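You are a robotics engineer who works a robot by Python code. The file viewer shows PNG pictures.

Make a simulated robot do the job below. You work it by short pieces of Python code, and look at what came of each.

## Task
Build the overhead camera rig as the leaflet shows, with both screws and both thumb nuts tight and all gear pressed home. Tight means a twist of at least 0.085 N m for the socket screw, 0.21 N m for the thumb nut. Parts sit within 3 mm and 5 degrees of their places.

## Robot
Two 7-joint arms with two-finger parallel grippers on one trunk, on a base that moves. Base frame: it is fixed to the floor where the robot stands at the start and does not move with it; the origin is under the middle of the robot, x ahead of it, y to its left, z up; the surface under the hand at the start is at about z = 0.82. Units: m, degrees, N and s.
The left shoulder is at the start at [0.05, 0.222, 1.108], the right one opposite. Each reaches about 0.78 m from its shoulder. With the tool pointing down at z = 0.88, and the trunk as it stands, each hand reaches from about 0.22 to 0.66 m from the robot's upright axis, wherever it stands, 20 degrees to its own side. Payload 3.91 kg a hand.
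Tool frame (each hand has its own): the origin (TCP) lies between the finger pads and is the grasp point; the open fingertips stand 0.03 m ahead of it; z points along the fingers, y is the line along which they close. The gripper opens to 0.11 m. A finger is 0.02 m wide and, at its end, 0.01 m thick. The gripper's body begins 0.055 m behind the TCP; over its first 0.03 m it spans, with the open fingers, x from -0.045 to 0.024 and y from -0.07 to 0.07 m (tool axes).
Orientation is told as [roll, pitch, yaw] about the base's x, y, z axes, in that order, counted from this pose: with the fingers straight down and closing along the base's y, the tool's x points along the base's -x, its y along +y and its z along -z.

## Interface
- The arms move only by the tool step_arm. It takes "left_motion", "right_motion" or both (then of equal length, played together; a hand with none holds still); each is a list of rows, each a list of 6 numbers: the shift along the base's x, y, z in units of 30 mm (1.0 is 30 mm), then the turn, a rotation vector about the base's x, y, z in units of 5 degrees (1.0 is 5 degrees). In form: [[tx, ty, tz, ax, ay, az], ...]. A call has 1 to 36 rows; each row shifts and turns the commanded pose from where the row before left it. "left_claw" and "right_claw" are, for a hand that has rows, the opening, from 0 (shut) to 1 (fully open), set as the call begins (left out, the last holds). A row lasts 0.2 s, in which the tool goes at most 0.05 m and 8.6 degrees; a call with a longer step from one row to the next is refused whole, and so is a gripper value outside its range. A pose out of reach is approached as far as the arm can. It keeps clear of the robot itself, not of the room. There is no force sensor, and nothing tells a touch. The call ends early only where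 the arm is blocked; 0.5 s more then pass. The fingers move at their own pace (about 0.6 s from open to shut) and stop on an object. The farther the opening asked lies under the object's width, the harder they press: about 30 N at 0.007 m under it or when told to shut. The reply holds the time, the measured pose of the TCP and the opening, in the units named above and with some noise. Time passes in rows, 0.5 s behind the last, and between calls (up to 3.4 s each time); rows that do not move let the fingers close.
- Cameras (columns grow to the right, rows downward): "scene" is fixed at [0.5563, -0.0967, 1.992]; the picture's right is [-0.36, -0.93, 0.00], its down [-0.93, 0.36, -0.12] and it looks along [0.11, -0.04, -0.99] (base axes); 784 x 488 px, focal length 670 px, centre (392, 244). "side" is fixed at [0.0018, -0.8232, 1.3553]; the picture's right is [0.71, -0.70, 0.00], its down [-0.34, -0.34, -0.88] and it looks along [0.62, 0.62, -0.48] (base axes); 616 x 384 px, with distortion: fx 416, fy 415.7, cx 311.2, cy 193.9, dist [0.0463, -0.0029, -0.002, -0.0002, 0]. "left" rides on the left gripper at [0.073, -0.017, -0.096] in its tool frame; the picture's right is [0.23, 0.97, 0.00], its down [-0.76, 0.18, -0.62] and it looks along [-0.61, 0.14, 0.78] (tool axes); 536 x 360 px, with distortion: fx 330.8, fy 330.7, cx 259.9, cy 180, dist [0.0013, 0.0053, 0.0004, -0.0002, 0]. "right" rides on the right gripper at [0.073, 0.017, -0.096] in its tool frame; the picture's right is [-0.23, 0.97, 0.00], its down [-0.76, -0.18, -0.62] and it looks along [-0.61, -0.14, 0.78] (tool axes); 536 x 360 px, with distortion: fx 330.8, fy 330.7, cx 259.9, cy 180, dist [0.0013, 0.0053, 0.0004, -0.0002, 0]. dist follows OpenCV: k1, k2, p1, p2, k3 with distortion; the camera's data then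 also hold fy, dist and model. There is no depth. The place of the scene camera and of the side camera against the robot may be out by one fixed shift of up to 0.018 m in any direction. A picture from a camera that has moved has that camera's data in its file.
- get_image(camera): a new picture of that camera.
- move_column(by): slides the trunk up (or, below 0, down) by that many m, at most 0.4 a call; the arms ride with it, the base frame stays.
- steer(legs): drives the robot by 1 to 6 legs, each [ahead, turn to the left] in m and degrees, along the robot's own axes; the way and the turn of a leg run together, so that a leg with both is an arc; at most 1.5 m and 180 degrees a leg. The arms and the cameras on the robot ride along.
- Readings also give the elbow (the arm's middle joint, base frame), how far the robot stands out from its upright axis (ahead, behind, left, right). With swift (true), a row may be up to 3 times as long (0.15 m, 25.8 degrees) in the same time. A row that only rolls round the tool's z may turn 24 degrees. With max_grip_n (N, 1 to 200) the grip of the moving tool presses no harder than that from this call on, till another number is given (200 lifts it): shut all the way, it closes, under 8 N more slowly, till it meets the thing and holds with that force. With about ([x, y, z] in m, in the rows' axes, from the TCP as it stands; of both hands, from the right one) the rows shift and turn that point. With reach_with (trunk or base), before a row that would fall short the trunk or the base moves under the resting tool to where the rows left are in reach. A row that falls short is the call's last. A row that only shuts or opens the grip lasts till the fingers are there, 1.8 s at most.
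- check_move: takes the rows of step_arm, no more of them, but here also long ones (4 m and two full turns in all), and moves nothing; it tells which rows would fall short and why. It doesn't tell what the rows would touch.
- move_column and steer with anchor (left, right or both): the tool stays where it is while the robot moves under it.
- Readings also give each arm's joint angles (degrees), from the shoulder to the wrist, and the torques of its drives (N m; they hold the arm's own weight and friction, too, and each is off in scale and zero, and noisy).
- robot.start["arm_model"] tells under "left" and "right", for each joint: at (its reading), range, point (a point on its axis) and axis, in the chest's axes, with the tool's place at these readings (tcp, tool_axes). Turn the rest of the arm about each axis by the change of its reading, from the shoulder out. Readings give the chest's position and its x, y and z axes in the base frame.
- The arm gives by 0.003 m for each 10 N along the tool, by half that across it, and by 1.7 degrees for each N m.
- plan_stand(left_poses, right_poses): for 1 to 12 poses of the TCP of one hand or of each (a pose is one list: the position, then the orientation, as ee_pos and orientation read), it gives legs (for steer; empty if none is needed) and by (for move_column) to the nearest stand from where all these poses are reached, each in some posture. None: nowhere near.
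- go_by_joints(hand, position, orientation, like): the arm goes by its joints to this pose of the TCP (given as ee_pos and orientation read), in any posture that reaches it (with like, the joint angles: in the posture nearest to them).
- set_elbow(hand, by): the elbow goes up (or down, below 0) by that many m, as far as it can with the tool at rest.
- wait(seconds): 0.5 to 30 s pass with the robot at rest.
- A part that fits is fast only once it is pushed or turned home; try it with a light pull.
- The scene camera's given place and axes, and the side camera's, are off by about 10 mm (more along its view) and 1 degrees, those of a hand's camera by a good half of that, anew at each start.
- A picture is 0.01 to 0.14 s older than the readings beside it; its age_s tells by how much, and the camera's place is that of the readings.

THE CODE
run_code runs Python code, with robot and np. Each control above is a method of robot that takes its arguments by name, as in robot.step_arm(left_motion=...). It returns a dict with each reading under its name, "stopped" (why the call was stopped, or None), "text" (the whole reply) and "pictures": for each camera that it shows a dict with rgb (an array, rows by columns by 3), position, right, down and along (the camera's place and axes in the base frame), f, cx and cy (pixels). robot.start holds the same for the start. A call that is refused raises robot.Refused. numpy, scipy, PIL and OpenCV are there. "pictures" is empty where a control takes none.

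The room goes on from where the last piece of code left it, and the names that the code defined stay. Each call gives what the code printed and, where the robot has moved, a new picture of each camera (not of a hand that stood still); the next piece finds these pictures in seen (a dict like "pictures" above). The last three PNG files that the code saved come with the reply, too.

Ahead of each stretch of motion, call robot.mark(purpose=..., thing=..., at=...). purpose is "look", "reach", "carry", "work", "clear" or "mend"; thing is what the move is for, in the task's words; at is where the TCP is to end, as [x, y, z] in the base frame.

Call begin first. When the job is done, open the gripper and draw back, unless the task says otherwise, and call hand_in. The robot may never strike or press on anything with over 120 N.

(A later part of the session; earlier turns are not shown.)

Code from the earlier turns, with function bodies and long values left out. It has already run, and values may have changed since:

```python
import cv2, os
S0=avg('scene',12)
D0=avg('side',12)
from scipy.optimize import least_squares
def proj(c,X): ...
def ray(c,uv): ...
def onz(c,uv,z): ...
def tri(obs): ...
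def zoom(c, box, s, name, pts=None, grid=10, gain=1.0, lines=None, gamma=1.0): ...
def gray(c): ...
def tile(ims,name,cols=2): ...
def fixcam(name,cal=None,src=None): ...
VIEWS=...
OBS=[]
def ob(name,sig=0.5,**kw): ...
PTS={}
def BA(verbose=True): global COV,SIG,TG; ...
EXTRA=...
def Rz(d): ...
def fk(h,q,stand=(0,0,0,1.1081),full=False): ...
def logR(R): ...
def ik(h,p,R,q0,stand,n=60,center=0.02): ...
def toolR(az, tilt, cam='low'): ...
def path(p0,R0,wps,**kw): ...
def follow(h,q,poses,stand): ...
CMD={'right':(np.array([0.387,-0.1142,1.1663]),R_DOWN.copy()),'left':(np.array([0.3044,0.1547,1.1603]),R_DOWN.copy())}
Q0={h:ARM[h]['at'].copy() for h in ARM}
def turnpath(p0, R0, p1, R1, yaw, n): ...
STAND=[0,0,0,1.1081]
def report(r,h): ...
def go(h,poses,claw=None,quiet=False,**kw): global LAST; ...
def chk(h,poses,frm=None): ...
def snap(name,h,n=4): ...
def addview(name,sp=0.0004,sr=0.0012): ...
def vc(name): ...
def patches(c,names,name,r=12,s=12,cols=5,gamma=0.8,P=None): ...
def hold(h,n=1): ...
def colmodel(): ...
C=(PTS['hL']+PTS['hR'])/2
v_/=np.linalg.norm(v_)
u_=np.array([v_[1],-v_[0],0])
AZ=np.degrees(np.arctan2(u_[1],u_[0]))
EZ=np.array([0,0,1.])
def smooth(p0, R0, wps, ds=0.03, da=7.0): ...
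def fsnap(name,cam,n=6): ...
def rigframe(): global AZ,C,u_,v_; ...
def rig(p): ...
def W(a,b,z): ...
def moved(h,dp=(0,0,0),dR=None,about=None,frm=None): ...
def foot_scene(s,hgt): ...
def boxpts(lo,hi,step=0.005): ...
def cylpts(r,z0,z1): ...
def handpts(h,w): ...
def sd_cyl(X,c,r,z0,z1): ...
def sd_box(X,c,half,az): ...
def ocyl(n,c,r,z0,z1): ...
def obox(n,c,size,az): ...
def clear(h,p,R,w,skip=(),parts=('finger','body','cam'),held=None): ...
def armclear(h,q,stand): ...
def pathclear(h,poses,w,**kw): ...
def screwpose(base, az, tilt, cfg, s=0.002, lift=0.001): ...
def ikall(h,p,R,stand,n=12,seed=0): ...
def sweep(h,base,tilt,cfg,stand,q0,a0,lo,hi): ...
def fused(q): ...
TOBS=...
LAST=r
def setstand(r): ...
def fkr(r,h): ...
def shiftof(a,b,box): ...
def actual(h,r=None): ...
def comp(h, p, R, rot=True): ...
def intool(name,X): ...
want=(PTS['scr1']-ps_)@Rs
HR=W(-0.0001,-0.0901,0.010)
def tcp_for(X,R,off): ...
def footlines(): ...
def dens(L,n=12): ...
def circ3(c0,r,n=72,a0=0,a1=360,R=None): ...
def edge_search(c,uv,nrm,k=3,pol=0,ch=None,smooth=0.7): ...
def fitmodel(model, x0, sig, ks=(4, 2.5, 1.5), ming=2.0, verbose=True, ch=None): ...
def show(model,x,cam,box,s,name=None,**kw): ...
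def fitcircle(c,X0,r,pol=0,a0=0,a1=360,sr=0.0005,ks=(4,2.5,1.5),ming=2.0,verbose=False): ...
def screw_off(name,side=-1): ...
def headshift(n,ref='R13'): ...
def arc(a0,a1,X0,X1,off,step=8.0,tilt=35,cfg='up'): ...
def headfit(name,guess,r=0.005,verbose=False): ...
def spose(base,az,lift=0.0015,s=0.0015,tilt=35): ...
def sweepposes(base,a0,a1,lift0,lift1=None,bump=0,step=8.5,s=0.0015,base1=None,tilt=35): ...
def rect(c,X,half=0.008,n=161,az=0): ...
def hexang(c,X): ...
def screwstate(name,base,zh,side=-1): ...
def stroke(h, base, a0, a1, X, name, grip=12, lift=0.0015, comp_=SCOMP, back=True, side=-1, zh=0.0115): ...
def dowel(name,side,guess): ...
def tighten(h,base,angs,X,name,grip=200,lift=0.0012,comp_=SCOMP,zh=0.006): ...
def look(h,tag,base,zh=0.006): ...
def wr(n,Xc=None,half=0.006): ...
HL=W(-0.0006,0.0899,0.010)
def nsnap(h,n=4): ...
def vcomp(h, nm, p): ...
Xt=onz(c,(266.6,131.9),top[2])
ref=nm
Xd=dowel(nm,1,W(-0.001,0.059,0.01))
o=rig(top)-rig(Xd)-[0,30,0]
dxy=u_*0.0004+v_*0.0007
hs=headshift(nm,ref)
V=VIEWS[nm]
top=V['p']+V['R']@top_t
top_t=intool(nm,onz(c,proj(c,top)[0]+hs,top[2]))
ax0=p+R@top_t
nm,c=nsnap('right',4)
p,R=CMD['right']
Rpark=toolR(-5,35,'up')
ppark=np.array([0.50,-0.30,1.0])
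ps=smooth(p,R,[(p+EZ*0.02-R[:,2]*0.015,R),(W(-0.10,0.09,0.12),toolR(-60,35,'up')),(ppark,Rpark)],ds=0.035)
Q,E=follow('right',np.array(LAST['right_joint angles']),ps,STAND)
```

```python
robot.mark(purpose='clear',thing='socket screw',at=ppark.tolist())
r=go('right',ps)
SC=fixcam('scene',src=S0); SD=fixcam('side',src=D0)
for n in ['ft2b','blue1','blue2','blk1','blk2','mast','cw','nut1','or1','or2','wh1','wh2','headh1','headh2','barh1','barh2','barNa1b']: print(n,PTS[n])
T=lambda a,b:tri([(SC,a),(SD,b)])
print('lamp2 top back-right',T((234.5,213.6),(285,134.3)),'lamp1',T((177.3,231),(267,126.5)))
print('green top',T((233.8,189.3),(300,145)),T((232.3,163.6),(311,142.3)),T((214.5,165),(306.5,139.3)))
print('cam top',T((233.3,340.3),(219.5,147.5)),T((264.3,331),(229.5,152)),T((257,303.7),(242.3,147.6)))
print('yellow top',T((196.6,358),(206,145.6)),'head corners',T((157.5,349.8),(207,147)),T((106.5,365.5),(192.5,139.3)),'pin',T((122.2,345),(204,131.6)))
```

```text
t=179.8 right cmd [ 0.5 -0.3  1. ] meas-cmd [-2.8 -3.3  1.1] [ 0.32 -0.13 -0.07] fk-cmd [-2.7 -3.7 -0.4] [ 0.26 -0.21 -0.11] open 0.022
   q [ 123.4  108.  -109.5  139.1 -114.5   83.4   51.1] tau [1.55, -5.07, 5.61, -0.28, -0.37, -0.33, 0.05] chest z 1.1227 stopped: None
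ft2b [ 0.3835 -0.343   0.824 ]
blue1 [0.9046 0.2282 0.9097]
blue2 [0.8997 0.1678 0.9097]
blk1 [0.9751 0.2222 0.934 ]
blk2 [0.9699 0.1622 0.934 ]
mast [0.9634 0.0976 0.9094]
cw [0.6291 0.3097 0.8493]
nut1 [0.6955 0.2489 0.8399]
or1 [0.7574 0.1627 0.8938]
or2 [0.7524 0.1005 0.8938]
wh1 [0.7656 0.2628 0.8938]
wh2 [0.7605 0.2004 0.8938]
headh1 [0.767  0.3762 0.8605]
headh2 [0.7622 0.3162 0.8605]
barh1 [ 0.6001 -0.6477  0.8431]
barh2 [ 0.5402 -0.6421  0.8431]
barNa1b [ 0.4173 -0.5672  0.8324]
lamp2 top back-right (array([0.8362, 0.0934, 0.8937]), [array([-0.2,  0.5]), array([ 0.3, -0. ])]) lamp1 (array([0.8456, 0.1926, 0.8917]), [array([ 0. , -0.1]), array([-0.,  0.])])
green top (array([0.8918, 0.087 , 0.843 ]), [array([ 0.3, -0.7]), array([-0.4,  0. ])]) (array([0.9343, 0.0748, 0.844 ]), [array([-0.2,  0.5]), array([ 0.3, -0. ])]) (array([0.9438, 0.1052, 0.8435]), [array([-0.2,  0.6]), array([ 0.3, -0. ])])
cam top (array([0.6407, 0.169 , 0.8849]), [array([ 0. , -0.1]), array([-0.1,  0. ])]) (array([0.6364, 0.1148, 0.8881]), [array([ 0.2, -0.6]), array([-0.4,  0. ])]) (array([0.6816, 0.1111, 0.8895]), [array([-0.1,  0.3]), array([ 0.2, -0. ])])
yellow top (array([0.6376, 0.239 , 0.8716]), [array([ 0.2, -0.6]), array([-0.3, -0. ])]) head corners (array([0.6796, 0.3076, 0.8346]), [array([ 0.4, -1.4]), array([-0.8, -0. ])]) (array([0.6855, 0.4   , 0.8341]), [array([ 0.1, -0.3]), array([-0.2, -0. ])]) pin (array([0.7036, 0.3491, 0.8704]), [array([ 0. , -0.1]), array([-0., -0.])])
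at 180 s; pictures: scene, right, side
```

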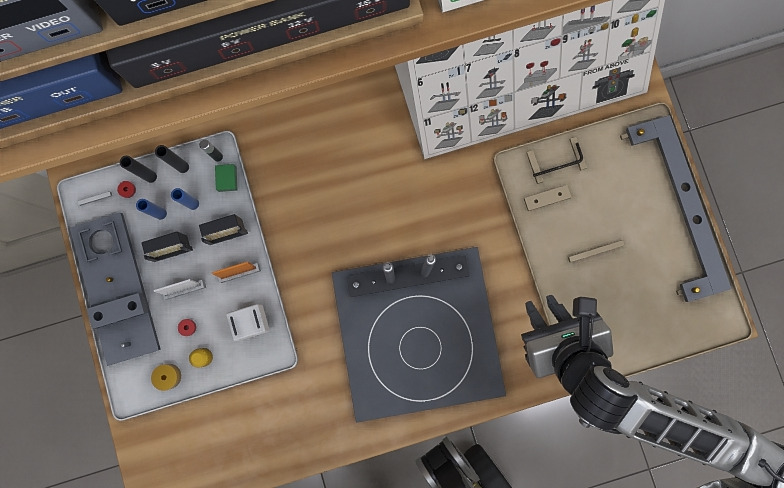

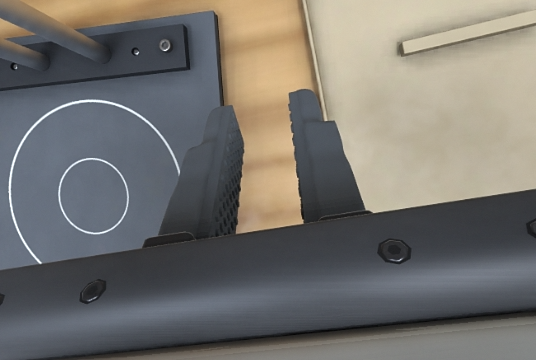

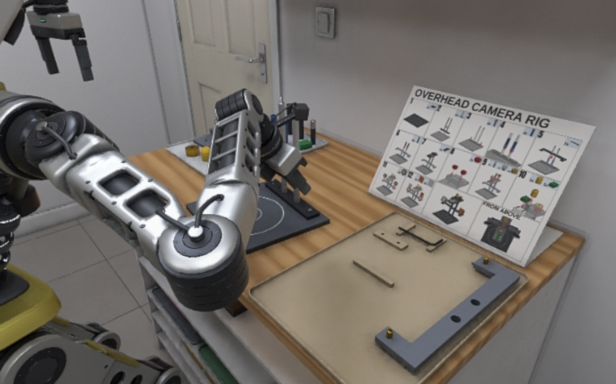

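```python
ZF=0.824
POS=dict(blue1=PTS['blue1'].copy(),blue2=PTS['blue2'].copy(),blk1=PTS['blk1'].copy(),blk2=PTS['blk2'].copy(),mast=PTS['mast'].copy(),cw=PTS['cw'].copy(),nut1=PTS['nut1'].copy(),nut2=onz(SC,(125,188.5),0.84),yellow=np.array([0.6376,0.239,0.8716]))
for n,r_ in dict(blue1=.0105,blue2=.0105,blk1=.0105,blk2=.0105,mast=.0085,cw=.0225,nut1=.0145,nut2=.0145,yellow=.0165).items(): ocyl(n,POS[n],r_,ZF,POS[n][2])
TA=-4.6
obox('lamp2',[0.825,0.127,0.859],[0.034,0.07,0.07],TA); obox('lamp1',[0.834,0.226,0.859],[0.034,0.07,0.07],TA)
obox('orange',[0.755,0.1316,0.859],[0.012,0.07,0.07],TA); obox('white',[0.763,0.2316,0.859],[0.012,0.07,0.07],TA)
obox('camera',[0.661,0.140,0.856],[0.047,0.056,0.064],TA); obox('green',[0.918,0.096,0.834],[0.047,0.034,0.02],-18)
obox('headplate',[0.807,0.343,0.83],[0.252,0.092,0.012],TA); obox('headblock',[0.7646,0.346,0.842],[0.036,0.092,0.037],TA); ocyl('headpin',[0.7036,0.3491],0.004,ZF,0.871)
ocyl('screwL',HL,0.005,C[2],C[2]+0.022)
obox('trayL',[0.797,0.23,0.822],[0.43,0.33,0.006],TA)
print(POS['nut2'])
def gpose(X,az,tilt,cfg,ahead=0.018):
    R=toolR(az,tilt,cfg); return np.array(X,float)-R[:,2]*ahead,R
tests=dict(blue1=gpose(POS['blue1']-EZ*.015,10,50,'up'),blk1=gpose(POS['blk1']-EZ*.02,10,50,'up'),mast=gpose(POS['mast']-EZ*.02,0,50,'up'),nut2=gpose(POS['nut2']-EZ*.005,15,45,'up',.024),green=gpose([0.918,0.096,0.836],-18,35,'up',0.024),head=gpose([0.7646,0.346,0.848],85,0,'up'),lamp1=gpose([0.836,0.226,0.88],-4.6,15,'up'),
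 rodhi=gpose(W(0,.03,.345),AZ,50,'up'),rodlo=gpose(W(0,-.03,.08),AZ,50,'up'),nutR=gpose(W(0,-.03,.255),0,0,'up'),beacon=gpose(W(-.07,0,.36),0,0,'up'),lampR=gpose(W(-.045,-.145,.17),AZ,0,'up'))
for hd in(-50,-60,-70):
    st=(0.065,0.008,hd,1.11); sh=fk('left',Q0['left'],st,True)[2][1]; print(hd,sh,{k:round(float(np.linalg.norm(p-R[:,2]*0.19-sh)),3) for k,(p,R) in tests.items()})
for k,(p,R) in tests.items(): print(k,clear('left',p,R,0.035,skip=(k,'headblock') ))
```

```text
[0.9653 0.2674 0.84  ]
-50 [0.2674 0.1125 1.11  ] {'blue1': 0.495, 'blk1': 0.56, 'mast': 0.544, 'nut2': 0.577, 'green': 0.543, 'head': 0.552, 'lamp1': 0.529, 'rodhi': 0.352, 'rodlo': 0.329, 'nutR': 0.494, 'beacon': 0.48, 'lampR': 0.494}
-60 [0.2824 0.0758 1.11  ] {'blue1': 0.489, 'blk1': 0.552, 'mast': 0.529, 'nut2': 0.571, 'green': 0.531, 'head': 0.555, 'lamp1': 0.524, 'rodhi': 0.324, 'rodlo': 0.293, 'nutR': 0.463, 'beacon': 0.453, 'lampR': 0.457}
-70 [0.2909 0.037  1.11  ] {'blue1': 0.492, 'blk1': 0.554, 'mast': 0.524, 'nut2': 0.575, 'green': 0.529, 'head': 0.568, 'lamp1': 0.529, 'rodhi': 0.302, 'rodlo': 0.26, 'nutR': 0.437, 'beacon': 0.432, 'lampR': 0.423}
blue1 (0.0131, 'body', 'lamp2')
blk1 (0.0131, 'finger', 'blk2')
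mast (0.0033, 'body', 'blue2')
nut2 (-0.0092, 'body', 'blue1')
green (-0.0102, 'body', 'lamp2')
head (0.0, 'finger', 'headplate')
lamp1 (0.0301, 'finger', 'lamp2')
rodhi (0.0676, 'finger', 'rodL')
rodlo (0.0104, 'finger', 'rodR')
nutR (0.0105, 'finger', 'rodR')
beacon (0.0976, 'finger', 'rodR')
lampR (0.0427, 'body', 'rodR')
at 180 s; pictures: none, as the robot has not moved
```

```python
def dosteer(legs,**kw):
    global LAST
    old=list(STAND); r=robot.steer(legs=legs,**kw); LAST=r; setstand(r); print(r['stopped'],r['robot x, y, heading'],STAND)
    # the stand from the hands' readings as well
    for h in('left','right'):
        if kw.get('anchor') in(h,'both'): continue
        p,R=CMD[h]; D=Rz(STAND[2]-old[2]); CMD[h]=(np.array([STAND[0],STAND[1],0])+D@(p-[old[0],old[1],0]),D@R)
    for h in('left','right'): report(r,h)
    return r
robot.mark(purpose='reach',thing='socket screw',at=spose(HL,-20)[0].tolist())
r=dosteer([[0,-70]])
nm,c=nsnap('left',6)
zoom(c,(0,0,536,260),3,'a.png',grid=20,pts=proj(c,[PTS[n] for n in('FL','FR','NL','NR')]+[HL,HR]))
```

```text
None [0.0671, 0.0115, -55.2] [0.0651, 0.009, np.float64(-55.25628827826448), 1.1229]
t=183.3 left cmd [ 0.3657 -0.153   1.1603] meas-cmd [ 0.3 -0.5 -0.6] [-0.06  0.08  0.16] fk-cmd [ 0.2  0.1 -0. ] [-0.07 -0.    0.23] open 0.11
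   q [ 114.7   42.9  -69.7  115.2  124.8 -113.3   83.3] tau [8.86, -1.04, 4.57, -3.43, -0.11, 0.08, -0.02] chest z 1.1229 stopped: None
t=183.3 right cmd [-0.077  -0.5049  1.    ] meas-cmd [-4.6  1.1  0.5] [-0.27 -0.16 -0.19] fk-cmd [-3.4  2.2 -0.1] [-0.24 -0.17 -0.1 ] open 0.022
   q [ 123.2  107.8 -109.4  139.4 -114.7   83.5   51.5] tau [1.62, -4.91, 5.69, -0.12, -0.37, -0.44, 0.01] chest z 1.1229 stopped: None
L44 cam-cmd [-0.5  0.6 -0.2] [-0.07  0.17  0.12]
at 183 s; pictures: scene, right, left, side, a.png
```

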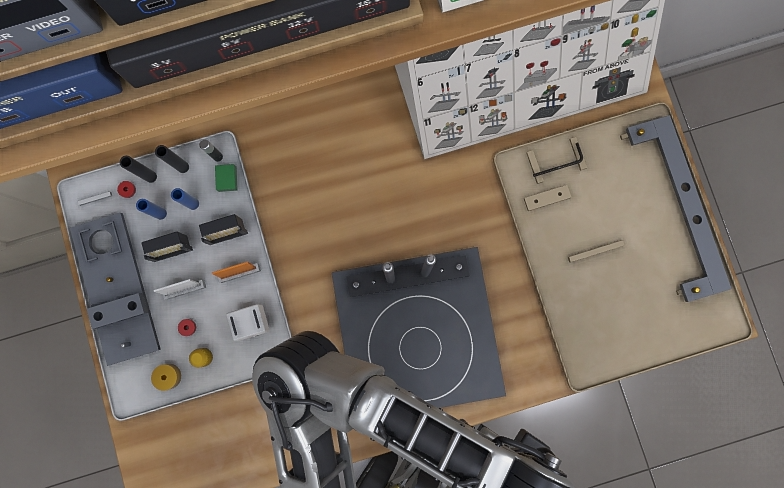

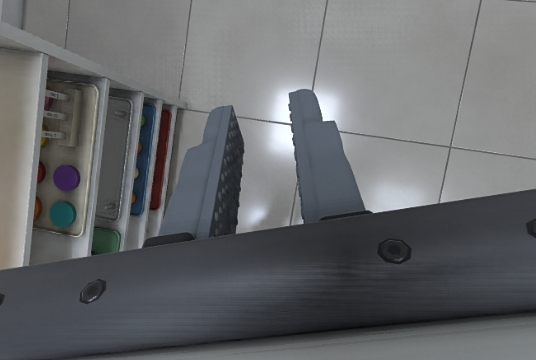

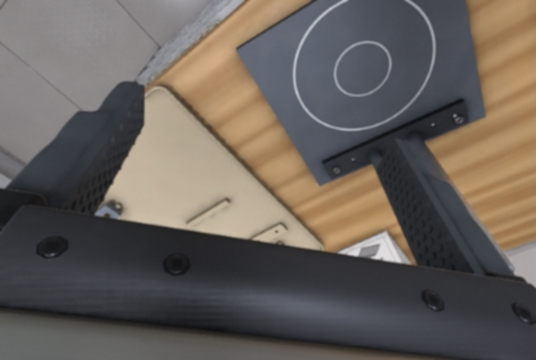

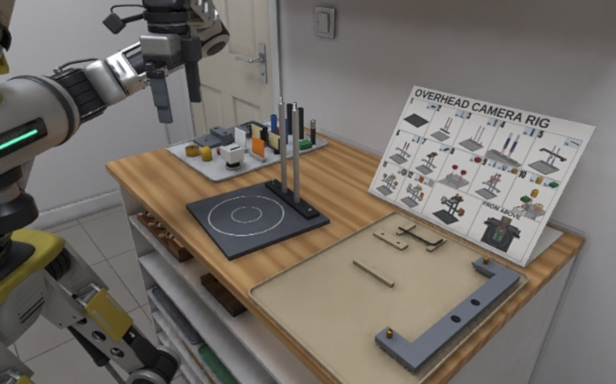

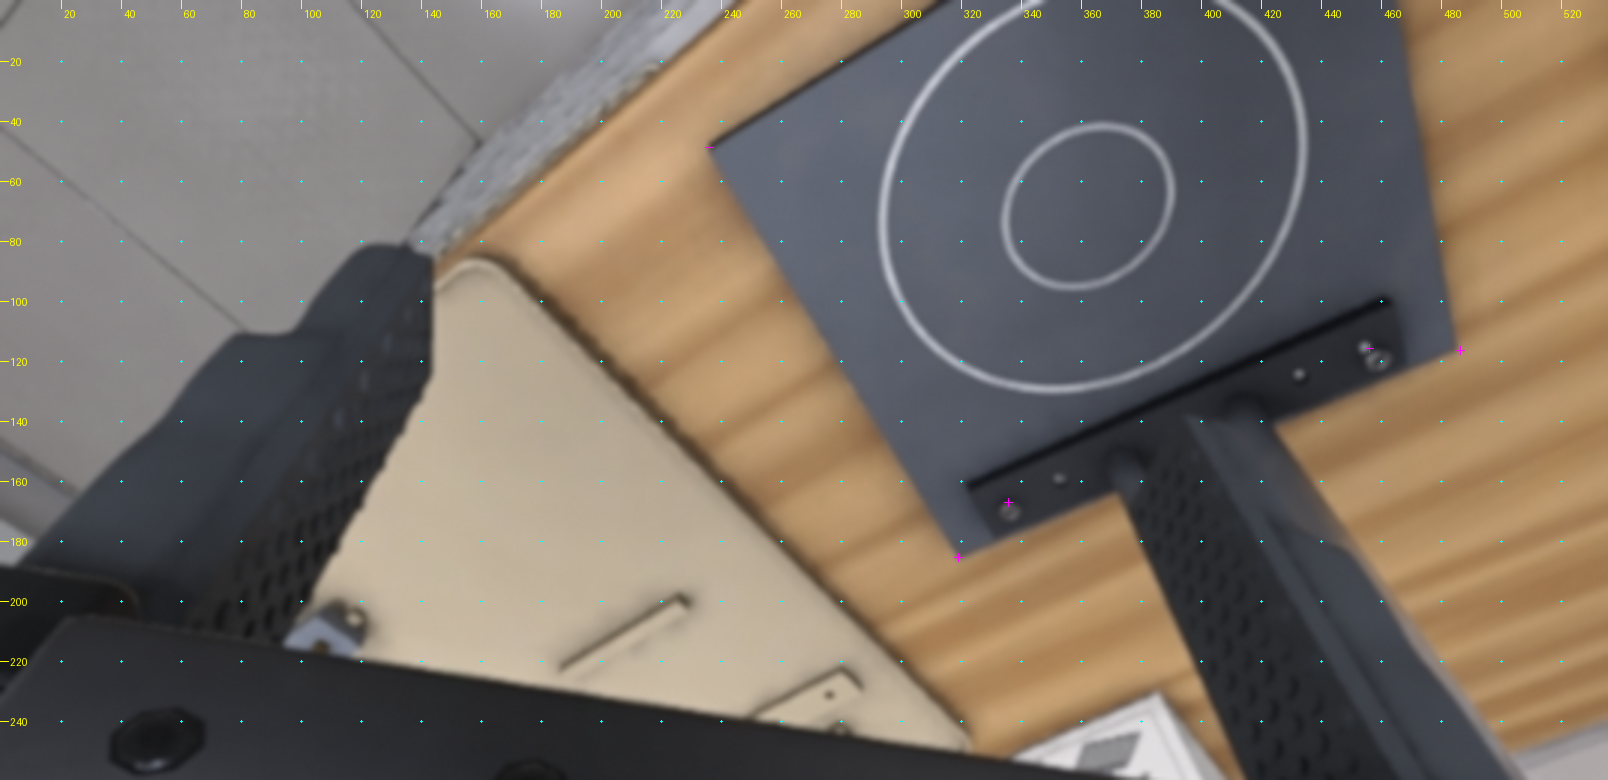

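```python
def seg(a,b,n=20,t0=0.05,t1=0.95): return np.array(a)+(np.array(b)-np.array(a))*np.linspace(t0,t1,n)[:,None]
def line2d(c,a,b,k=3,n=30,pol=0,smooth=0.9):
    a=np.array(a,float);b=np.array(b,float)
    for kk in(k,1.5):
        uv=a+(b-a)*np.linspace(0,1,n)[:,None]; t=(b-a)/np.linalg.norm(b-a); nr=np.tile([t[1],-t[0]],(n,1)); off,g=edge_search(c,uv,nr,kk,pol,smooth=smooth); s_=np.linspace(0,1,n); m=g>0.3*np.median(g[g>0])
        f=least_squares(lambda x:(x[0]+(x[1]-x[0])*s_-off)[m],[np.median(off[m])]*2,loss='cauchy',f_scale=0.3).x; a=a+f[0]*nr[0]; b=b+f[1]*nr[0]
    return np.cross(np.r_[a,1],np.r_[b,1])
def corner(c,P0,P1,P2,t0=0.03,t1=0.25,t2=None,**kw):
    t2=t1 if t2 is None else t2
    P0,P1,P2=map(np.array,(P0,P1,P2)); l1=line2d(c,*proj(c,[P0+(P1-P0)*t0,P0+(P1-P0)*t1]),**kw); l2=line2d(c,*proj(c,[P0+(P2-P0)*t0,P0+(P2-P0)*t2]),**kw); x=np.cross(l1,l2); return x[:2]/x[2]
c=vc('L44')
a=corner(c,PTS['FL'],PTS['FR'],PTS['NL'],t1=0.3,t2=0.4); b=corner(c,PTS['FR'],PTS['FL'],PTS['NR'],t1=0.25,t2=0.4); print(a,b,proj(c,[PTS['FL'],PTS['FR']]))
ob('FL',0.3,L44=a); ob('FR',0.3,L44=b); ob('NR',0.8,L44=(235.6,49.6))
BA(); rigframe(); print(C,AZ)
p,R=CMD['left']
for a0 in(-30,-40,-50):
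    pe_,Re_=spose(HL,a0,0.03)
    yaw=(a0+180)-(-55.26)
    ps=turnpath(p,R,pe_,Re_,yaw,10)+sweepposes(HL,a0,-200,0.0015,step=15)+sweepposes(HL,-200,a0,0.0015,step=15)
    print(a0,len(ps),chk('left',ps))
```

```text
[485.5986 116.3035] [318.9587 185.8675] [[486.3123 116.2669]
 [319.1294 185.179 ]]
S rms 0.16 [] 
D rms 0.20 [('barFo', [-0.0, -1.1])] 
R0 rms 0.55 [] (array([-0.2,  0.1,  0.2]), array([ 0.01,  0.01, -0.01]))
L0 rms 0.30 [] (array([ 0.1, -0.1,  0.1]), array([-0.01, -0.03,  0.01]))
R1 rms 0.10 [] (array([-0.1, -0.1,  0. ]), array([-0.  ,  0.02, -0.  ]))
R2 rms 0.07 [] (array([ 0.1, -0. ,  0.1]), array([-0.01, -0.01, -0.01]))
R5 rms 0.16 [] (array([ 0. , -0.1, -0.4]), array([-0.02,  0.02,  0.01]))
R8 rms 0.08 [] (array([0.2, 0.2, 0.1]), array([ 0.01, -0.01,  0.  ]))
R7 rms 0.12 [] (array([-0.2,  0. , -0.1]), array([ 0.01,  0.01, -0.01]))
L44 rms 0.12 [] (array([-0. ,  0.1, -0. ]), array([ 0.03,  0.01, -0.01]))
scene [ 3.6 -3.3  8. ] [ 0.24 -0.81  0.76] +- [5.6 3.7 1.4] [0.26 0.19 0.08]
side [ 4.7 -2.   8.6] [-0.05  0.9   0.43] +- [1.7 1.5 2.2] [0.13 0.11 0.12]
left [ 1.7 -4.8 -4.6] [-0.5  -0.18 -0.06] +- [0.4 0.4 0.6] [0.11 0.09 0.1 ]
right [-6.7 -1.9 -1.1] [-0.02 -0.6  -0.31] +- [0.3 0.2 0.4] [0.08 0.06 0.07]
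tipgeom [0.0096 0.0008 0.0297]
[ 0.6359 -0.1392  0.8314] -11.826187415154939
left hand would fall short: row 8, 10, 34 (row 8: joint 7 at its end (1 is at the shoulder); short by 0.036 m and 19.0 degrees; another posture of the arm reaches the last pose; with reach_with the robot looks for a place from which the rows are in reach)
-30 34 False
left hand would fall short: row 8 (row 8: joint 7 at its end (1 is at the shoulder); short by 0.013 m and 7.0 degrees; another posture of the arm reaches the last pose; with reach_with the robot looks for a place from which the rows are in reach)
-40 32 False
left hand would fall short: row 10, 30 (row 10: joint 1, 3, 7 at its end (1 is at the shoulder); short by 0.038 m and 20.0 degrees; another posture of the arm reaches the last pose; with reach_with the robot looks for a place from which the rows are in reach)
-50 30 False
at 183 s; pictures: scene, side
```

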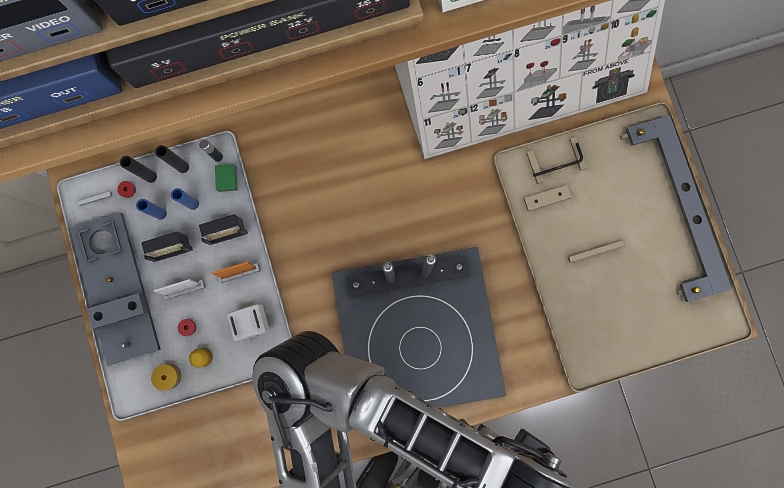

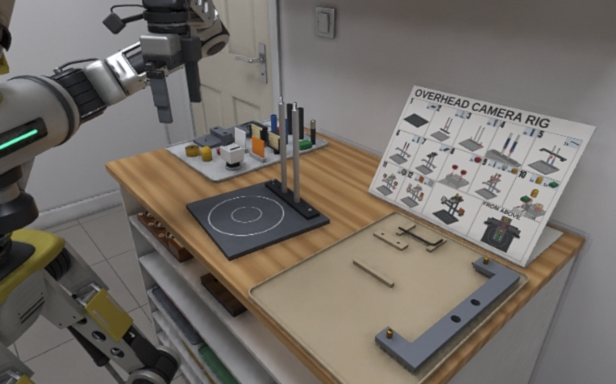

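```python
HL=W(-0.0003,0.090,0.010); HR=W(0,-0.09,0.010)
for tilt in(30,35,40):
    res=[(a,clear('left',*screwpose(HL,a,tilt,'low',.0015,.0015),0.019,skip=('foot','plate','screwL'))) for a in range(-200,0,20)]; print('low',tilt,[(a,r[0],r[2]) for a,r in res])
print('up',[(a,)+clear('left',*spose(HL,a),0.019,skip=('foot','plate','screwL')) for a in range(-200,0,20)])
qc=np.array(LAST['left_joint angles'])
pt=W(-0.09,0.13,0.17); Rt_=toolR(-25,35,'up')
for q0 in([100,80,-105,125,-125,85,70],[70,80,-85,125,-135,80,90]):
    qt,e=ik('left',pt,Rt_,q0,STAND,n=100); print(np.round(qt),e,fk('left',qt,STAND,True)[2][3])
    for s in np.linspace(0,1,11):
        q=qc+(qt-qc)*s; p,R=fk('left',q,STAND); print('  ',p,np.round(R[:,2],2),clear('left',p,R,0.11),armclear('left',q,STAND))
```

```text
low 30 [(-200, -0.0038, 'rodL'), (-180, 0.0016, 'rodL'), (-160, 0.0206, 'rodL'), (-140, 0.0216, 'table'), (-120, 0.0216, 'table'), (-100, 0.0216, 'table'), (-80, 0.0216, 'table'), (-60, 0.0216, 'table'), (-40, 0.0182, 'rodL'), (-20, -0.0008, 'rodL')]
low 35 [(-200, -0.0038, 'rodL'), (-180, 0.0102, 'rodL'), (-160, 0.0216, 'table'), (-140, 0.0139, 'orange'), (-120, 0.0181, 'camera'), (-100, 0.0113, 'camera'), (-80, 0.0216, 'table'), (-60, 0.0216, 'table'), (-40, 0.0216, 'table'), (-20, 0.0075, 'rodL')]
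low 40 [(-200, -0.001, 'rodL'), (-180, 0.019, 'rodL'), (-160, 0.0216, 'table'), (-140, 0.0016, 'orange'), (-120, 0.0102, 'camera'), (-100, -0.0028, 'camera'), (-80, 0.0194, 'camera'), (-60, 0.0216, 'table'), (-40, 0.0216, 'table'), (-20, 0.0162, 'rodL')]
up [(-200, 0.0068, 'body', 'rodL'), (-180, 0.0033, 'cam', 'rodL'), (-160, 0.0139, 'cam', 'rodL'), (-140, 0.0216, 'finger', 'table'), (-120, 0.0216, 'finger', 'table'), (-100, 0.0216, 'finger', 'table'), (-80, 0.0216, 'finger', 'table'), (-60, 0.0216, 'finger', 'table'), (-40, 0.0216, 'finger', 'table'), (-20, 0.0216, 'finger', 'table')]
[  61.  117.  -58.  143. -108.   68.   67.] 0.01497015914512436 [0.4431 0.3324 1.1902]
   [ 0.3659 -0.1529  1.1603] [ 0. -0. -1.] (0.2059, 'finger', 'rodR') (0.1342, 'elbow', 'rodL')
   [ 0.4092 -0.2255  1.1564] [ 0.03 -0.45 -0.89] (0.1604, 'finger', 'rodR') (0.1342, 'elbow', 'rodL')
   [ 0.4691 -0.2725  1.1855] [ 0.18 -0.77 -0.61] (0.1335, 'finger', 'rodR') (0.1489, 'elbow', 'rodL')
   [ 0.519  -0.2826  1.2331] [ 0.31 -0.93 -0.22] (0.1273, 'finger', 'rodR') (0.1583, 'fore', 'rodL')
   [ 0.5361 -0.265   1.2767] [ 0.3  -0.94  0.14] (0.1427, 'body', 'rodR') (0.155, 'fore', 'rodL')
   [ 0.5168 -0.2393  1.2921] [ 0.12 -0.93  0.34] (0.1106, 'cam', 'rodR') (0.1485, 'fore', 'rodL')
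   [ 0.4801 -0.2184  1.2631] [-0.12 -0.95  0.3 ] (0.0811, 'cam', 'rodR') (0.1396, 'fore', 'rodL')
   [ 0.4569 -0.1978  1.1906] [-0.26 -0.97  0.  ] (0.0648, 'cam', 'rodL') (0.1382, 'fore', 'rodL')
   [ 0.4701 -0.1602  1.0978] [-0.18 -0.89 -0.42] (0.0572, 'cam', 'rodL') (0.1453, 'fore', 'rodL')
   [ 0.5209 -0.0914  1.0235] [ 0.11 -0.64 -0.76] (0.0681, 'cam', 'rodL') (0.1582, 'fore', 'rodL')
   [0.5869 0.0039 1.0036] [ 0.5  -0.24 -0.83] (0.0678, 'finger', 'rodL') (0.1742, 'fore', 'rodL')
[  57.  118.  -55.  143. -108.   65.   68.] 0.014969408680515718 [0.4406 0.3306 1.2019]
   [ 0.3659 -0.1529  1.1603] [ 0. -0. -1.] (0.2059, 'finger', 'rodR') (0.1342, 'elbow', 'rodL')
   [ 0.4101 -0.2248  1.1551] [ 0.03 -0.44 -0.9 ] (0.1593, 'finger', 'rodR') (0.1335, 'elbow', 'rodL')
   [ 0.4715 -0.2711  1.1822] [ 0.18 -0.77 -0.61] (0.1293, 'finger', 'rodR') (0.1487, 'elbow', 'rodL')
   [ 0.5238 -0.2806  1.2277] [ 0.32 -0.92 -0.23] (0.1203, 'finger', 'rodR') (0.1565, 'fore', 'rodL')
   [ 0.5436 -0.2628  1.2703] [ 0.32 -0.94  0.12] (0.1355, 'body', 'rodR') (0.1525, 'fore', 'rodL')
   [ 0.5262 -0.2374  1.2866] [ 0.16 -0.93  0.33] (0.1052, 'cam', 'rodR') (0.1455, 'fore', 'rodL')
   [ 0.4897 -0.2171  1.2595] [-0.08 -0.95  0.29] (0.0764, 'cam', 'rodR') (0.1366, 'fore', 'rodL')
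   [ 0.4647 -0.197   1.1888] [-0.23 -0.97  0.01] (0.0593, 'cam', 'rodL') (0.1365, 'fore', 'rodL')
   [ 0.4748 -0.1594  1.0969] [-0.16 -0.9  -0.41] (0.057, 'cam', 'rodL') (0.1448, 'fore', 'rodL')
   [ 0.5225 -0.0905  1.0228] [ 0.12 -0.64 -0.76] (0.0686, 'cam', 'rodL') (0.1583, 'fore', 'rodL')
   [0.5869 0.0039 1.0036] [ 0.5  -0.24 -0.83] (0.0678, 'finger', 'rodL') (0.1742, 'fore', 'rodL')
at 183 s; pictures: none, as the robot has not moved
```

```python
CFG={'cfg':'low','tilt':35}
def spose(base,az,lift=0.0015,s=0.0015,tilt=None): return screwpose(base,az,CFG['tilt'],CFG['cfg'],s=s,lift=lift)
def sweepposes(base,a0,a1,lift0,lift1=None,bump=0,step=8.5,s=0.0015,base1=None,tilt=35):
    n=int(np.ceil(abs(a1-a0)/step)); lift1=lift0 if lift1 is None else lift1; base1=base if base1 is None else base1
    return [spose(base+(base1-base)*t,a0+(a1-a0)*t,lift0+(lift1-lift0)*t+bump*np.sin(np.pi*t),s) for t in np.arange(1,n+1)/n]
p,R=CMD['left']; pe_,Re_=spose(HL,-22,0.002); pre=pe_-Re_[:,2]*0.035
ps=smooth(p,R,[(np.array([0.53,-0.04,1.02]),toolR(-38,18,'low')),(pre,Re_)],ds=0.032)
full=ps[1::2]+[(pe_,Re_)]+sweepposes(HL,-22,-182,0.0015,step=15)+sweepposes(HL,-182,-22,0.0015,step=15)
print(len(ps),len(full),chk('left',full),pathclear('left',ps[:3],0.11),pathclear('left',ps[3:],0.02),pathclear('left',sweepposes(HL,-21,-182,0.0015,step=3),0.02,skip=('foot','plate','screwL')))
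Q,E=follow('left',qc,full,STAND); print(np.round(Q[::3]),E.max(),min(armclear('left',q,STAND) for q in Q))
```

```text
13 29 True ((0.1561, 'finger', 'rodL'), 2) ((0.0262, 'finger', 'screwL'), 9) ((0.0083, 'body', 'rodL'), 53)
[[ 125.   59.  -84.  126.  123. -107.   77.]
 [ 113.   96.  -92.  139.   89.  -97.   60.]
 [  81.   94. -103.  126.   41.  -63.   81.]
 [  67.  103.  -91.  116.   80.  -33.    6.]
 [  71.   95.  -91.   94.  126.  -54.  -72.]
 [  68.   78.  -81.   70.  124.  -88. -110.]
 [  69.   72.  -80.   64.  118.  -97. -122.]
 [  57.   90.  -75.   86.  128.  -66.  -87.]
 [  52.  102.  -78.  109.  107.  -32.  -30.]
 [  51.   99.  -76.  125.   46.  -47.   67.]] 0.00016419934777639722 (0.075, 'fore', 'rodL')
at 183 s; pictures: scene, side
```

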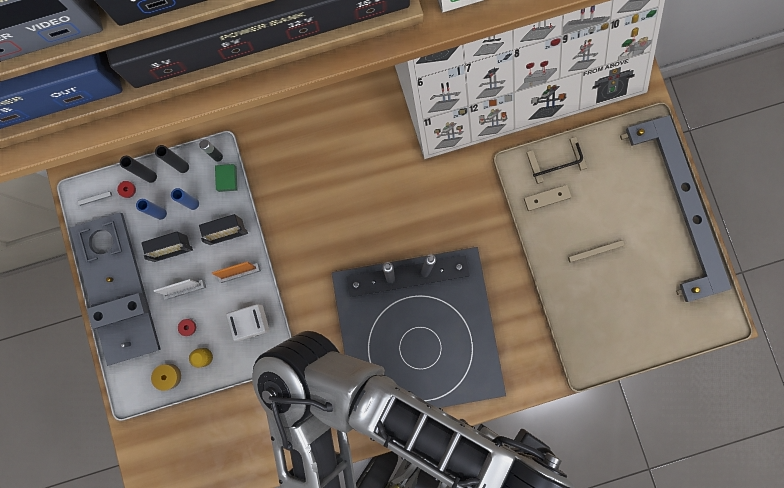

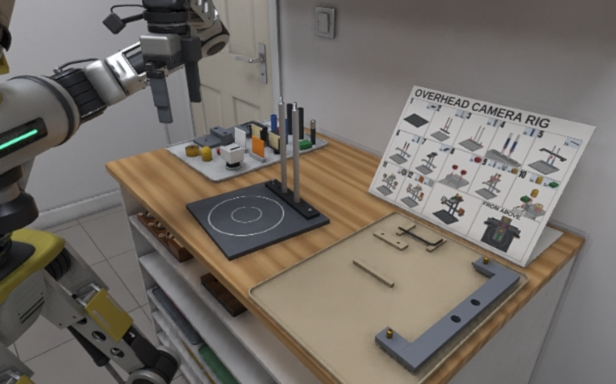

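```python
r=go('left',ps,claw=0.17)
nm,c=nsnap('left',6); s=fsnap('Sx','scene',3)
zoom(c,(0,0,536,260),3,'a.png',grid=20,gamma=0.7,pts=proj(c,[PTS[n] for n in('FL','FR')]+[HL,HR,W(0,.06,.01),W(-.018,.105,.01),W(.018,.105,.01),W(-.018,.105,0),HL+EZ*0.011]))
```

```text
t=186.3 left cmd [ 0.6257 -0.0396  0.9023] meas-cmd [-0.1  0.3 -1. ] [-0.38  0.15 -0.29] fk-cmd [-0.   1.3 -1.8] [-0.18  0.19 -0.15] open 0.019
   q [  90.9   99.1 -104.2  132.8   46.4  -69.2   77. ] tau [3.7, -0.36, 5.53, 0.21, -0.64, 0.12, 0.01] chest z 1.1131 stopped: None
L45 cam-cmd [-0.7  0.9 -0.9] [-0.14  0.29 -0.25]
at 186 s; pictures: scene, left, side, a.png
```

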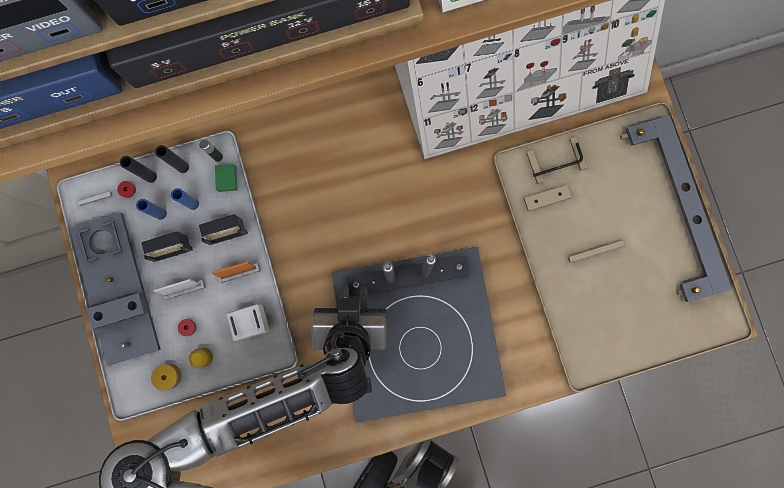

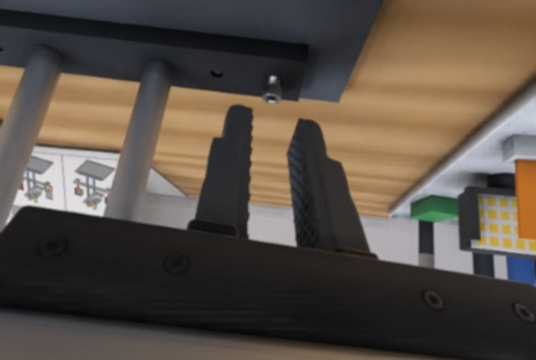

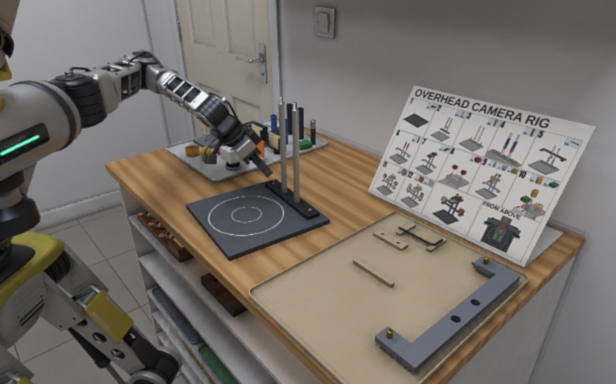

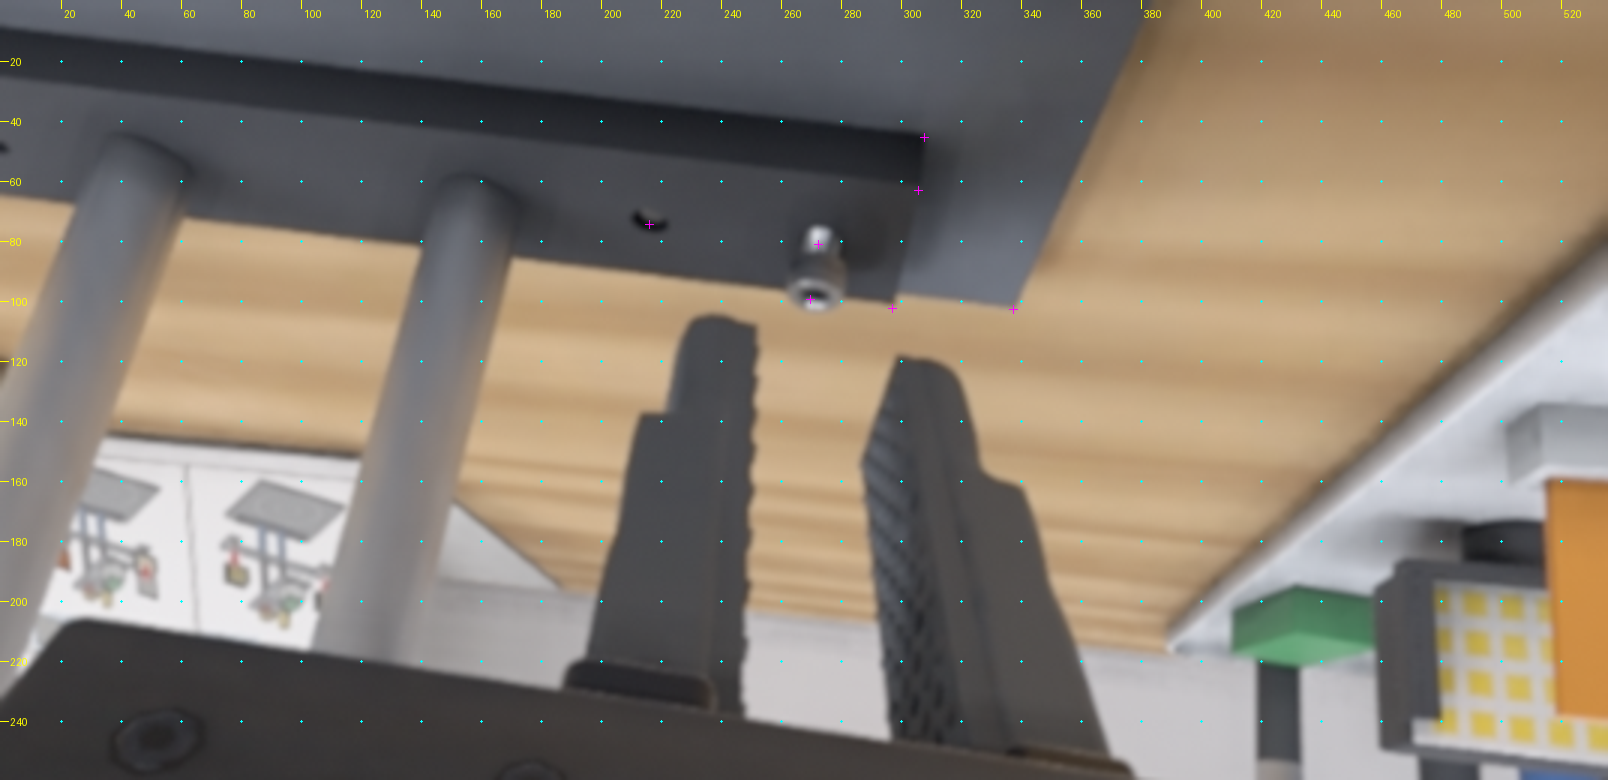

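```python
c=vc('L45')
tile([zoom(c,(255,35,345,115),9,None,grid=5,gamma=0.55),zoom(c,(225,95,315,165),9,None,grid=5,gamma=0.6),zoom(c,(400,170,536,270),5.9,None,gamma=0.8),zoom(c,(0,140,140,215),5.7,None,grid=0)],'a.png')
```

```text
at 186 s; pictures: a.png
```

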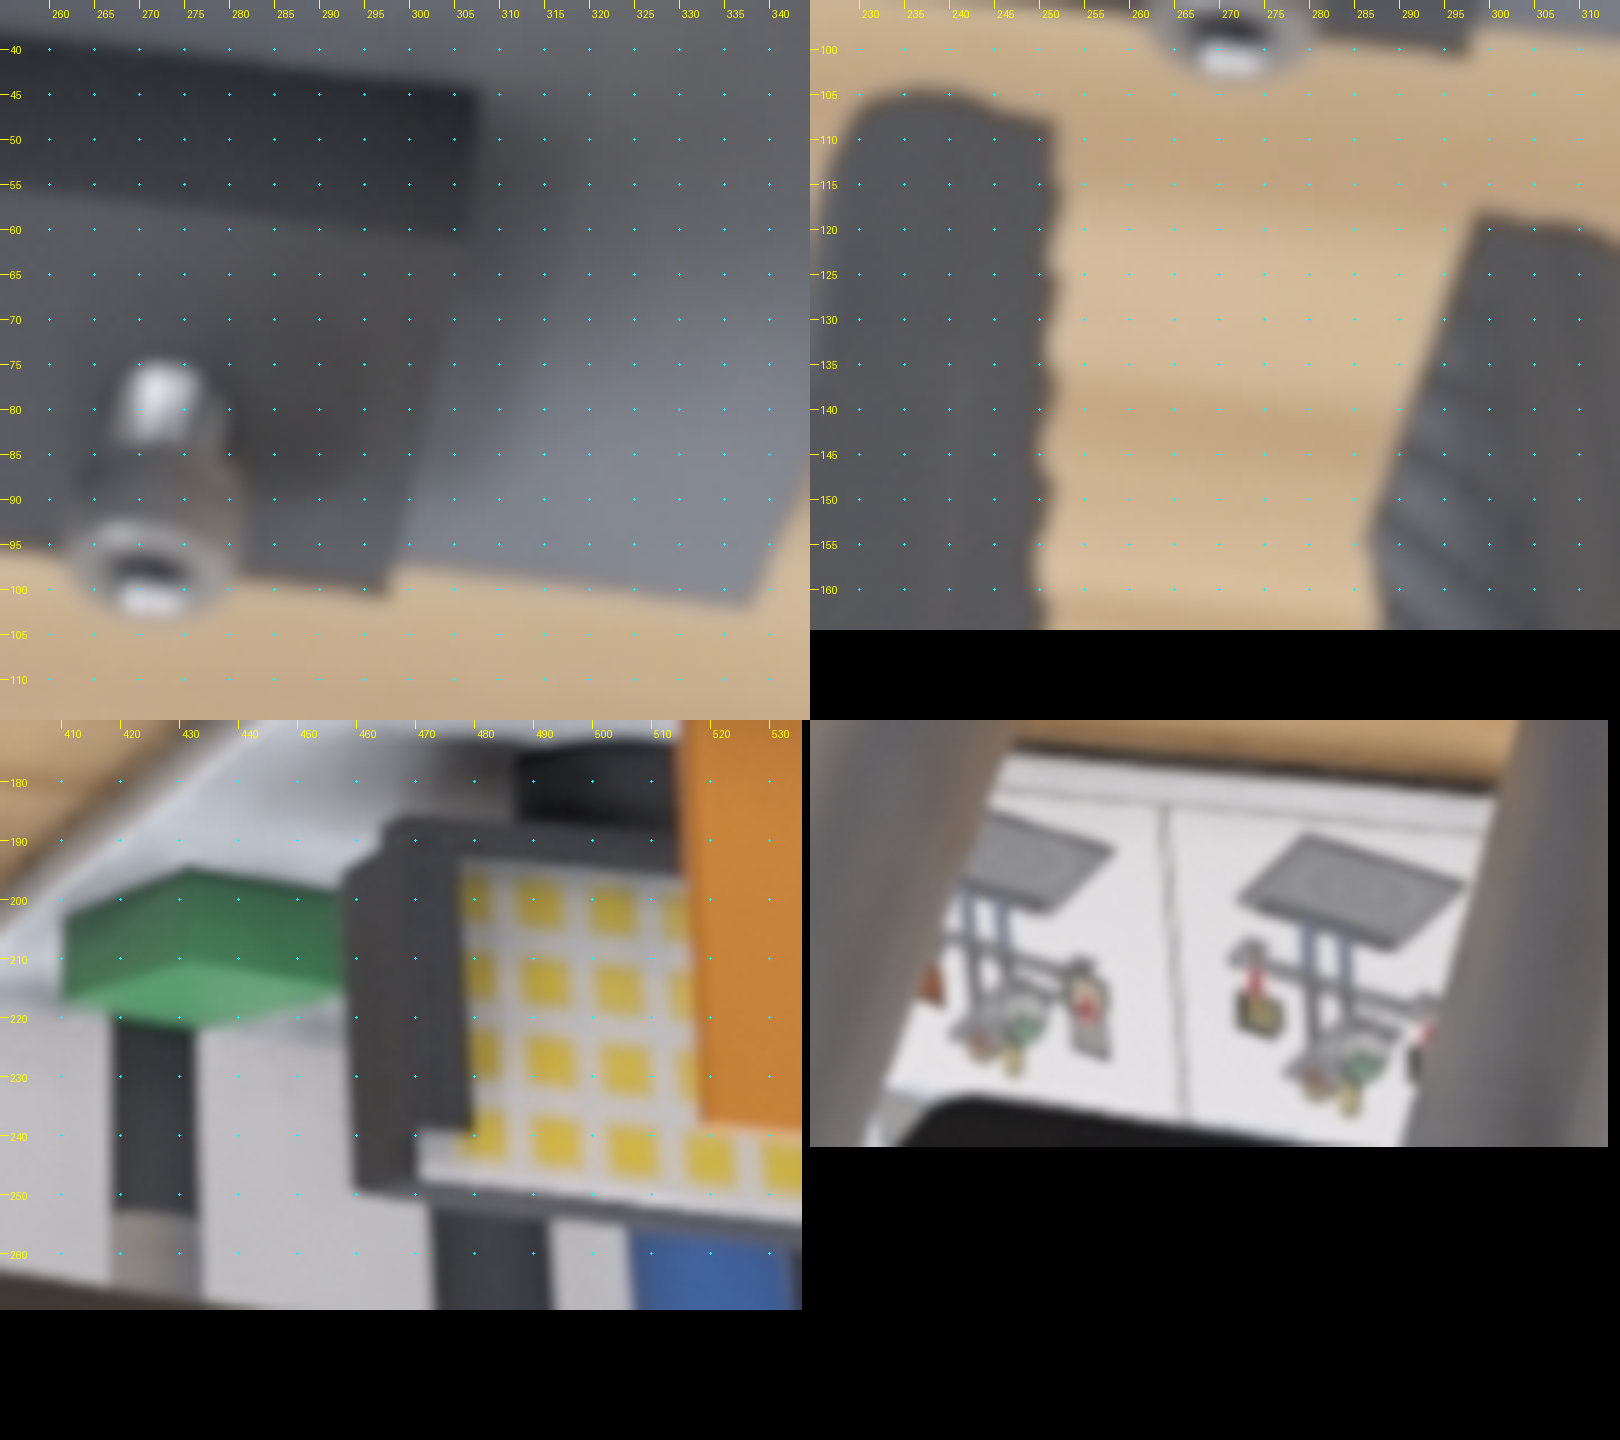

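```python
def rigP(P,a,b,z):
    c0=(P['hL']+P['hR'])/2; w=(P['hL']-P['hR'])+(P['FL']-P['FR']); w=w*[1,1,0]; w=w/np.linalg.norm(w); return c0+np.array([w[1],-w[0],0])*a+w*b+EZ*z
def known(n,a,b,z,s=(0.0004,0.0004,0.0002)):
    PTS[n]=W(a,b,z); EXTRA.append(lambda P:(P[n]-rigP(P,a,b,z))/np.array(s))
ob('FL',0.4,L45=(338.2,102.2))
known('fcFL',0.0176,0.105,0.01); ob('fcFL',0.4,L45=(297.6,101.2)); known('fcNL',-0.0184,0.105,0.01); ob('fcNL',0.5,L45=(306,61.7)); known('fcNLb',-0.0184,0.105,0); ob('fcNLb',0.5,L45=(307.9,44.3))
known('dowR',-0.0002,-0.06,0.01); ob('dowR',0.8,L45=(-3.5,48.3)); OBS.pop(); EXTRA.pop()
ob('grNR',0.7,L45=(431.5,210.5),S=(233.8,189.3),D=(300,145))
TOBS+=[('left',(1,-0.0095),(251.8,107.6),.5),('left',(1,0.0095),(298.4,117.8),.5),('left',(-1,0.0095),(286.3,154),.9)]
BA(); rigframe(); print(C,AZ)
HL=W(0,0.090,0.010); HR=W(0,-0.09,0.010)
c=vc('L45')
def screwheight(c,uv,base):
    d_=ray(c,uv)[0]; t=((base-c['position'])[:2]@d_[:2])/(d_[:2]@d_[:2]); X=c['position']+t*d_; return X
print(rig(screwheight(c,(270.8,98),HL)))
```

```text
S rms 0.18 [] 
D rms 0.21 [('barFo', [-0.0, -1.1])] 
R0 rms 0.55 [] (array([-0.2,  0.1,  0.2]), array([ 0.01,  0.01, -0.01]))
L0 rms 0.28 [] (array([ 0.1, -0. ,  0.1]), array([-0.01, -0.02,  0.01]))
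R1 rms 0.10 [] (array([-0.2, -0.1,  0. ]), array([-0.  ,  0.02, -0.01]))
R2 rms 0.07 [] (array([ 0.1, -0. ,  0. ]), array([-0.02, -0.01, -0.01]))
R5 rms 0.17 [] (array([-0. , -0. , -0.4]), array([-0.02,  0.03,  0.02]))
R8 rms 0.08 [] (array([0.2, 0.1, 0. ]), array([ 0.01, -0.01,  0.  ]))
R7 rms 0.12 [] (array([-0.2,  0.1, -0.1]), array([ 0.01,  0.01, -0.01]))
L44 rms 0.12 [] (array([-0.1,  0.1, -0. ]), array([ 0.03,  0.  , -0.01]))
L45 rms 0.10 [] (array([ 0.1, -0.2,  0.2]), array([-0.01, -0.01, -0.  ]))
scene [ 3.7 -3.1  8.1] [ 0.23 -0.8   0.76] +- [5.6 3.6 1.4] [0.26 0.19 0.07]
side [ 4.7 -2.1  8.6] [-0.05  0.9   0.42] +- [1.7 1.5 2.2] [0.12 0.1  0.12]
left [ 1.6 -4.7 -4.6] [-0.48 -0.18 -0.08] +- [0.4 0.3 0.6] [0.1  0.08 0.1 ]
right [-6.7 -1.9 -1.1] [-0.02 -0.6  -0.31] +- [0.3 0.2 0.4] [0.08 0.06 0.07]
tipgeom [0.0097 0.0009 0.0297]
[ 0.6359 -0.1391  0.8313] -11.813614290694963
[ 0.01 90.27 20.39]
at 186 s; pictures: none, as the robot has not moved
```

```python
def socket(nm,zguess):
    c=vc(nm); uv=proj(c,HL+EZ*(zguess-0.010))[0]; g=cv2.GaussianBlur(gray(c),(0,0),0.8)
    X,rr_,m,x=fitcircle(c,HL+EZ*(zguess-0.010),0.005,a0=0,a1=360,sr=0.00005,ks=(3,2,1.5),ming=1.0)
    return c,uv
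def lstroke(a0,a1,nm,grip=12,lift=0.0015,back=True,cz=0.0006):
    h='left'; pw,Rw=spose(HL,a0,lift); e=pw-VIEWS[nm]['p']; pc,Rc=CMD[h]
    if np.linalg.norm(e)>0.001: go(h,[(pc+e,Rc)],quiet=True)
    b0=HL+CMD[h][0]-pw; b1=HL+LCOMP
    go(h,hold(h),claw=0,max_grip_n=grip,quiet=True); w0=LAST[h+'_opening']
    ps=sweepposes(b0,a0,a0-34,lift,base1=b1)+sweepposes(b1,a0-34,a1,lift)
    go(h,ps,quiet=True); pa,Ra=actual(h)
    print('stroke corr',np.round(e*1000,1),'grip',w0,LAST[h+'_opening'],'tau',LAST[h+'_joint torques'],'err',np.round((pa-CMD[h][0])*1000,1),np.round(np.degrees(logR(Ra@CMD[h][1].T)),2))
    go(h,hold(h),claw=0.17,quiet=True); pa,Ra=actual(h); print('   open tau',LAST[h+'_joint torques'],'err',np.round((pa-CMD[h][0])*1000,1),np.round(np.degrees(logR(Ra@CMD[h][1].T)),2),'elbow',LAST['left_elbow'])
    if back: go(h,sweepposes(b1,a1,a0,lift+0.0005,lift,bump=0.002,base1=b0),quiet=True)
    nm,c=nsnap(h,4); uv=proj(c,HL)[0]
    LS.append(zoom(c,(uv[0]-20,uv[1]-12,uv[0]+20,uv[1]+32),8,None,grid=0,gamma=0.6,pts=proj(c,[HL+EZ*0.006,HL+EZ*0.010]))); return nm
LS=[]; LCOMP=np.array([0,0,0.0007])
pw,Rw=spose(HL,-22,0.0018)
r=go('left',path(*CMD['left'],[(vcomp('left','L45',pw)-Rw[:,2]*0.008,Rw,dict(ds=0.014)),(vcomp('left','L45',pw),Rw)],ds=0.004))
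nm,c=nsnap('left',4); print(np.round((VIEWS[nm]['p']-pw)*1000,1)); uv=proj(c,HL)[0]
LS.append(zoom(c,(uv[0]-20,uv[1]-12,uv[0]+20,uv[1]+32),8,None,grid=0,gamma=0.6,pts=proj(c,[HL+EZ*0.006,HL+EZ*0.010])))
assert np.linalg.norm(VIEWS[nm]['p']-pw)<0.003
robot.mark(purpose='work',thing='socket screw',at=spose(HL,-182)[0].tolist())
nm=lstroke(-22,-182,nm,lift=0.0018)
tile(LS,'a.png',4)
```

```text
t=187.5 left cmd [ 0.6448 -0.0479  0.8745] meas-cmd [-0.5 -0.6 -0.2] [-0.23  0.31 -0.23] fk-cmd [ 0.2  0.2 -0.7] [-0.26  0.22 -0.12] open 0.019
   q [  88.1   95.1 -106.7  126.7   43.3  -64.    79.1] tau [4.29, -0.2, 5.54, -0.2, -0.64, 0.17, 0.05] chest z 1.1131 stopped: None
L46 cam-cmd [0.7 0.7 0.4] [-0.24  0.28 -0.2 ]
[ 0.3 -0.7  1. ]
stroke corr [-0.3  0.7 -1. ] grip 0.0092 0.0089 tau [12.0, -1.58, 6.25, -2.37, 0.39, 0.59, -0.02] err [-1.3  0.8 -1.4] [ 0.2   0.38 -0.02]
   open tau [9.76, 0.13, 4.8, -1.73, 0.16, -0.3, 0.05] err [ 0.1 -0.7 -0.6] [-0.09 -0.05 -0.13] elbow [0.5716, 0.1311, 1.1108]
L47 cam-cmd [-0.7  0.3  1.7] [-0.21 -0.21  0.08]
at 199 s; pictures: scene, left, side, a.png
```

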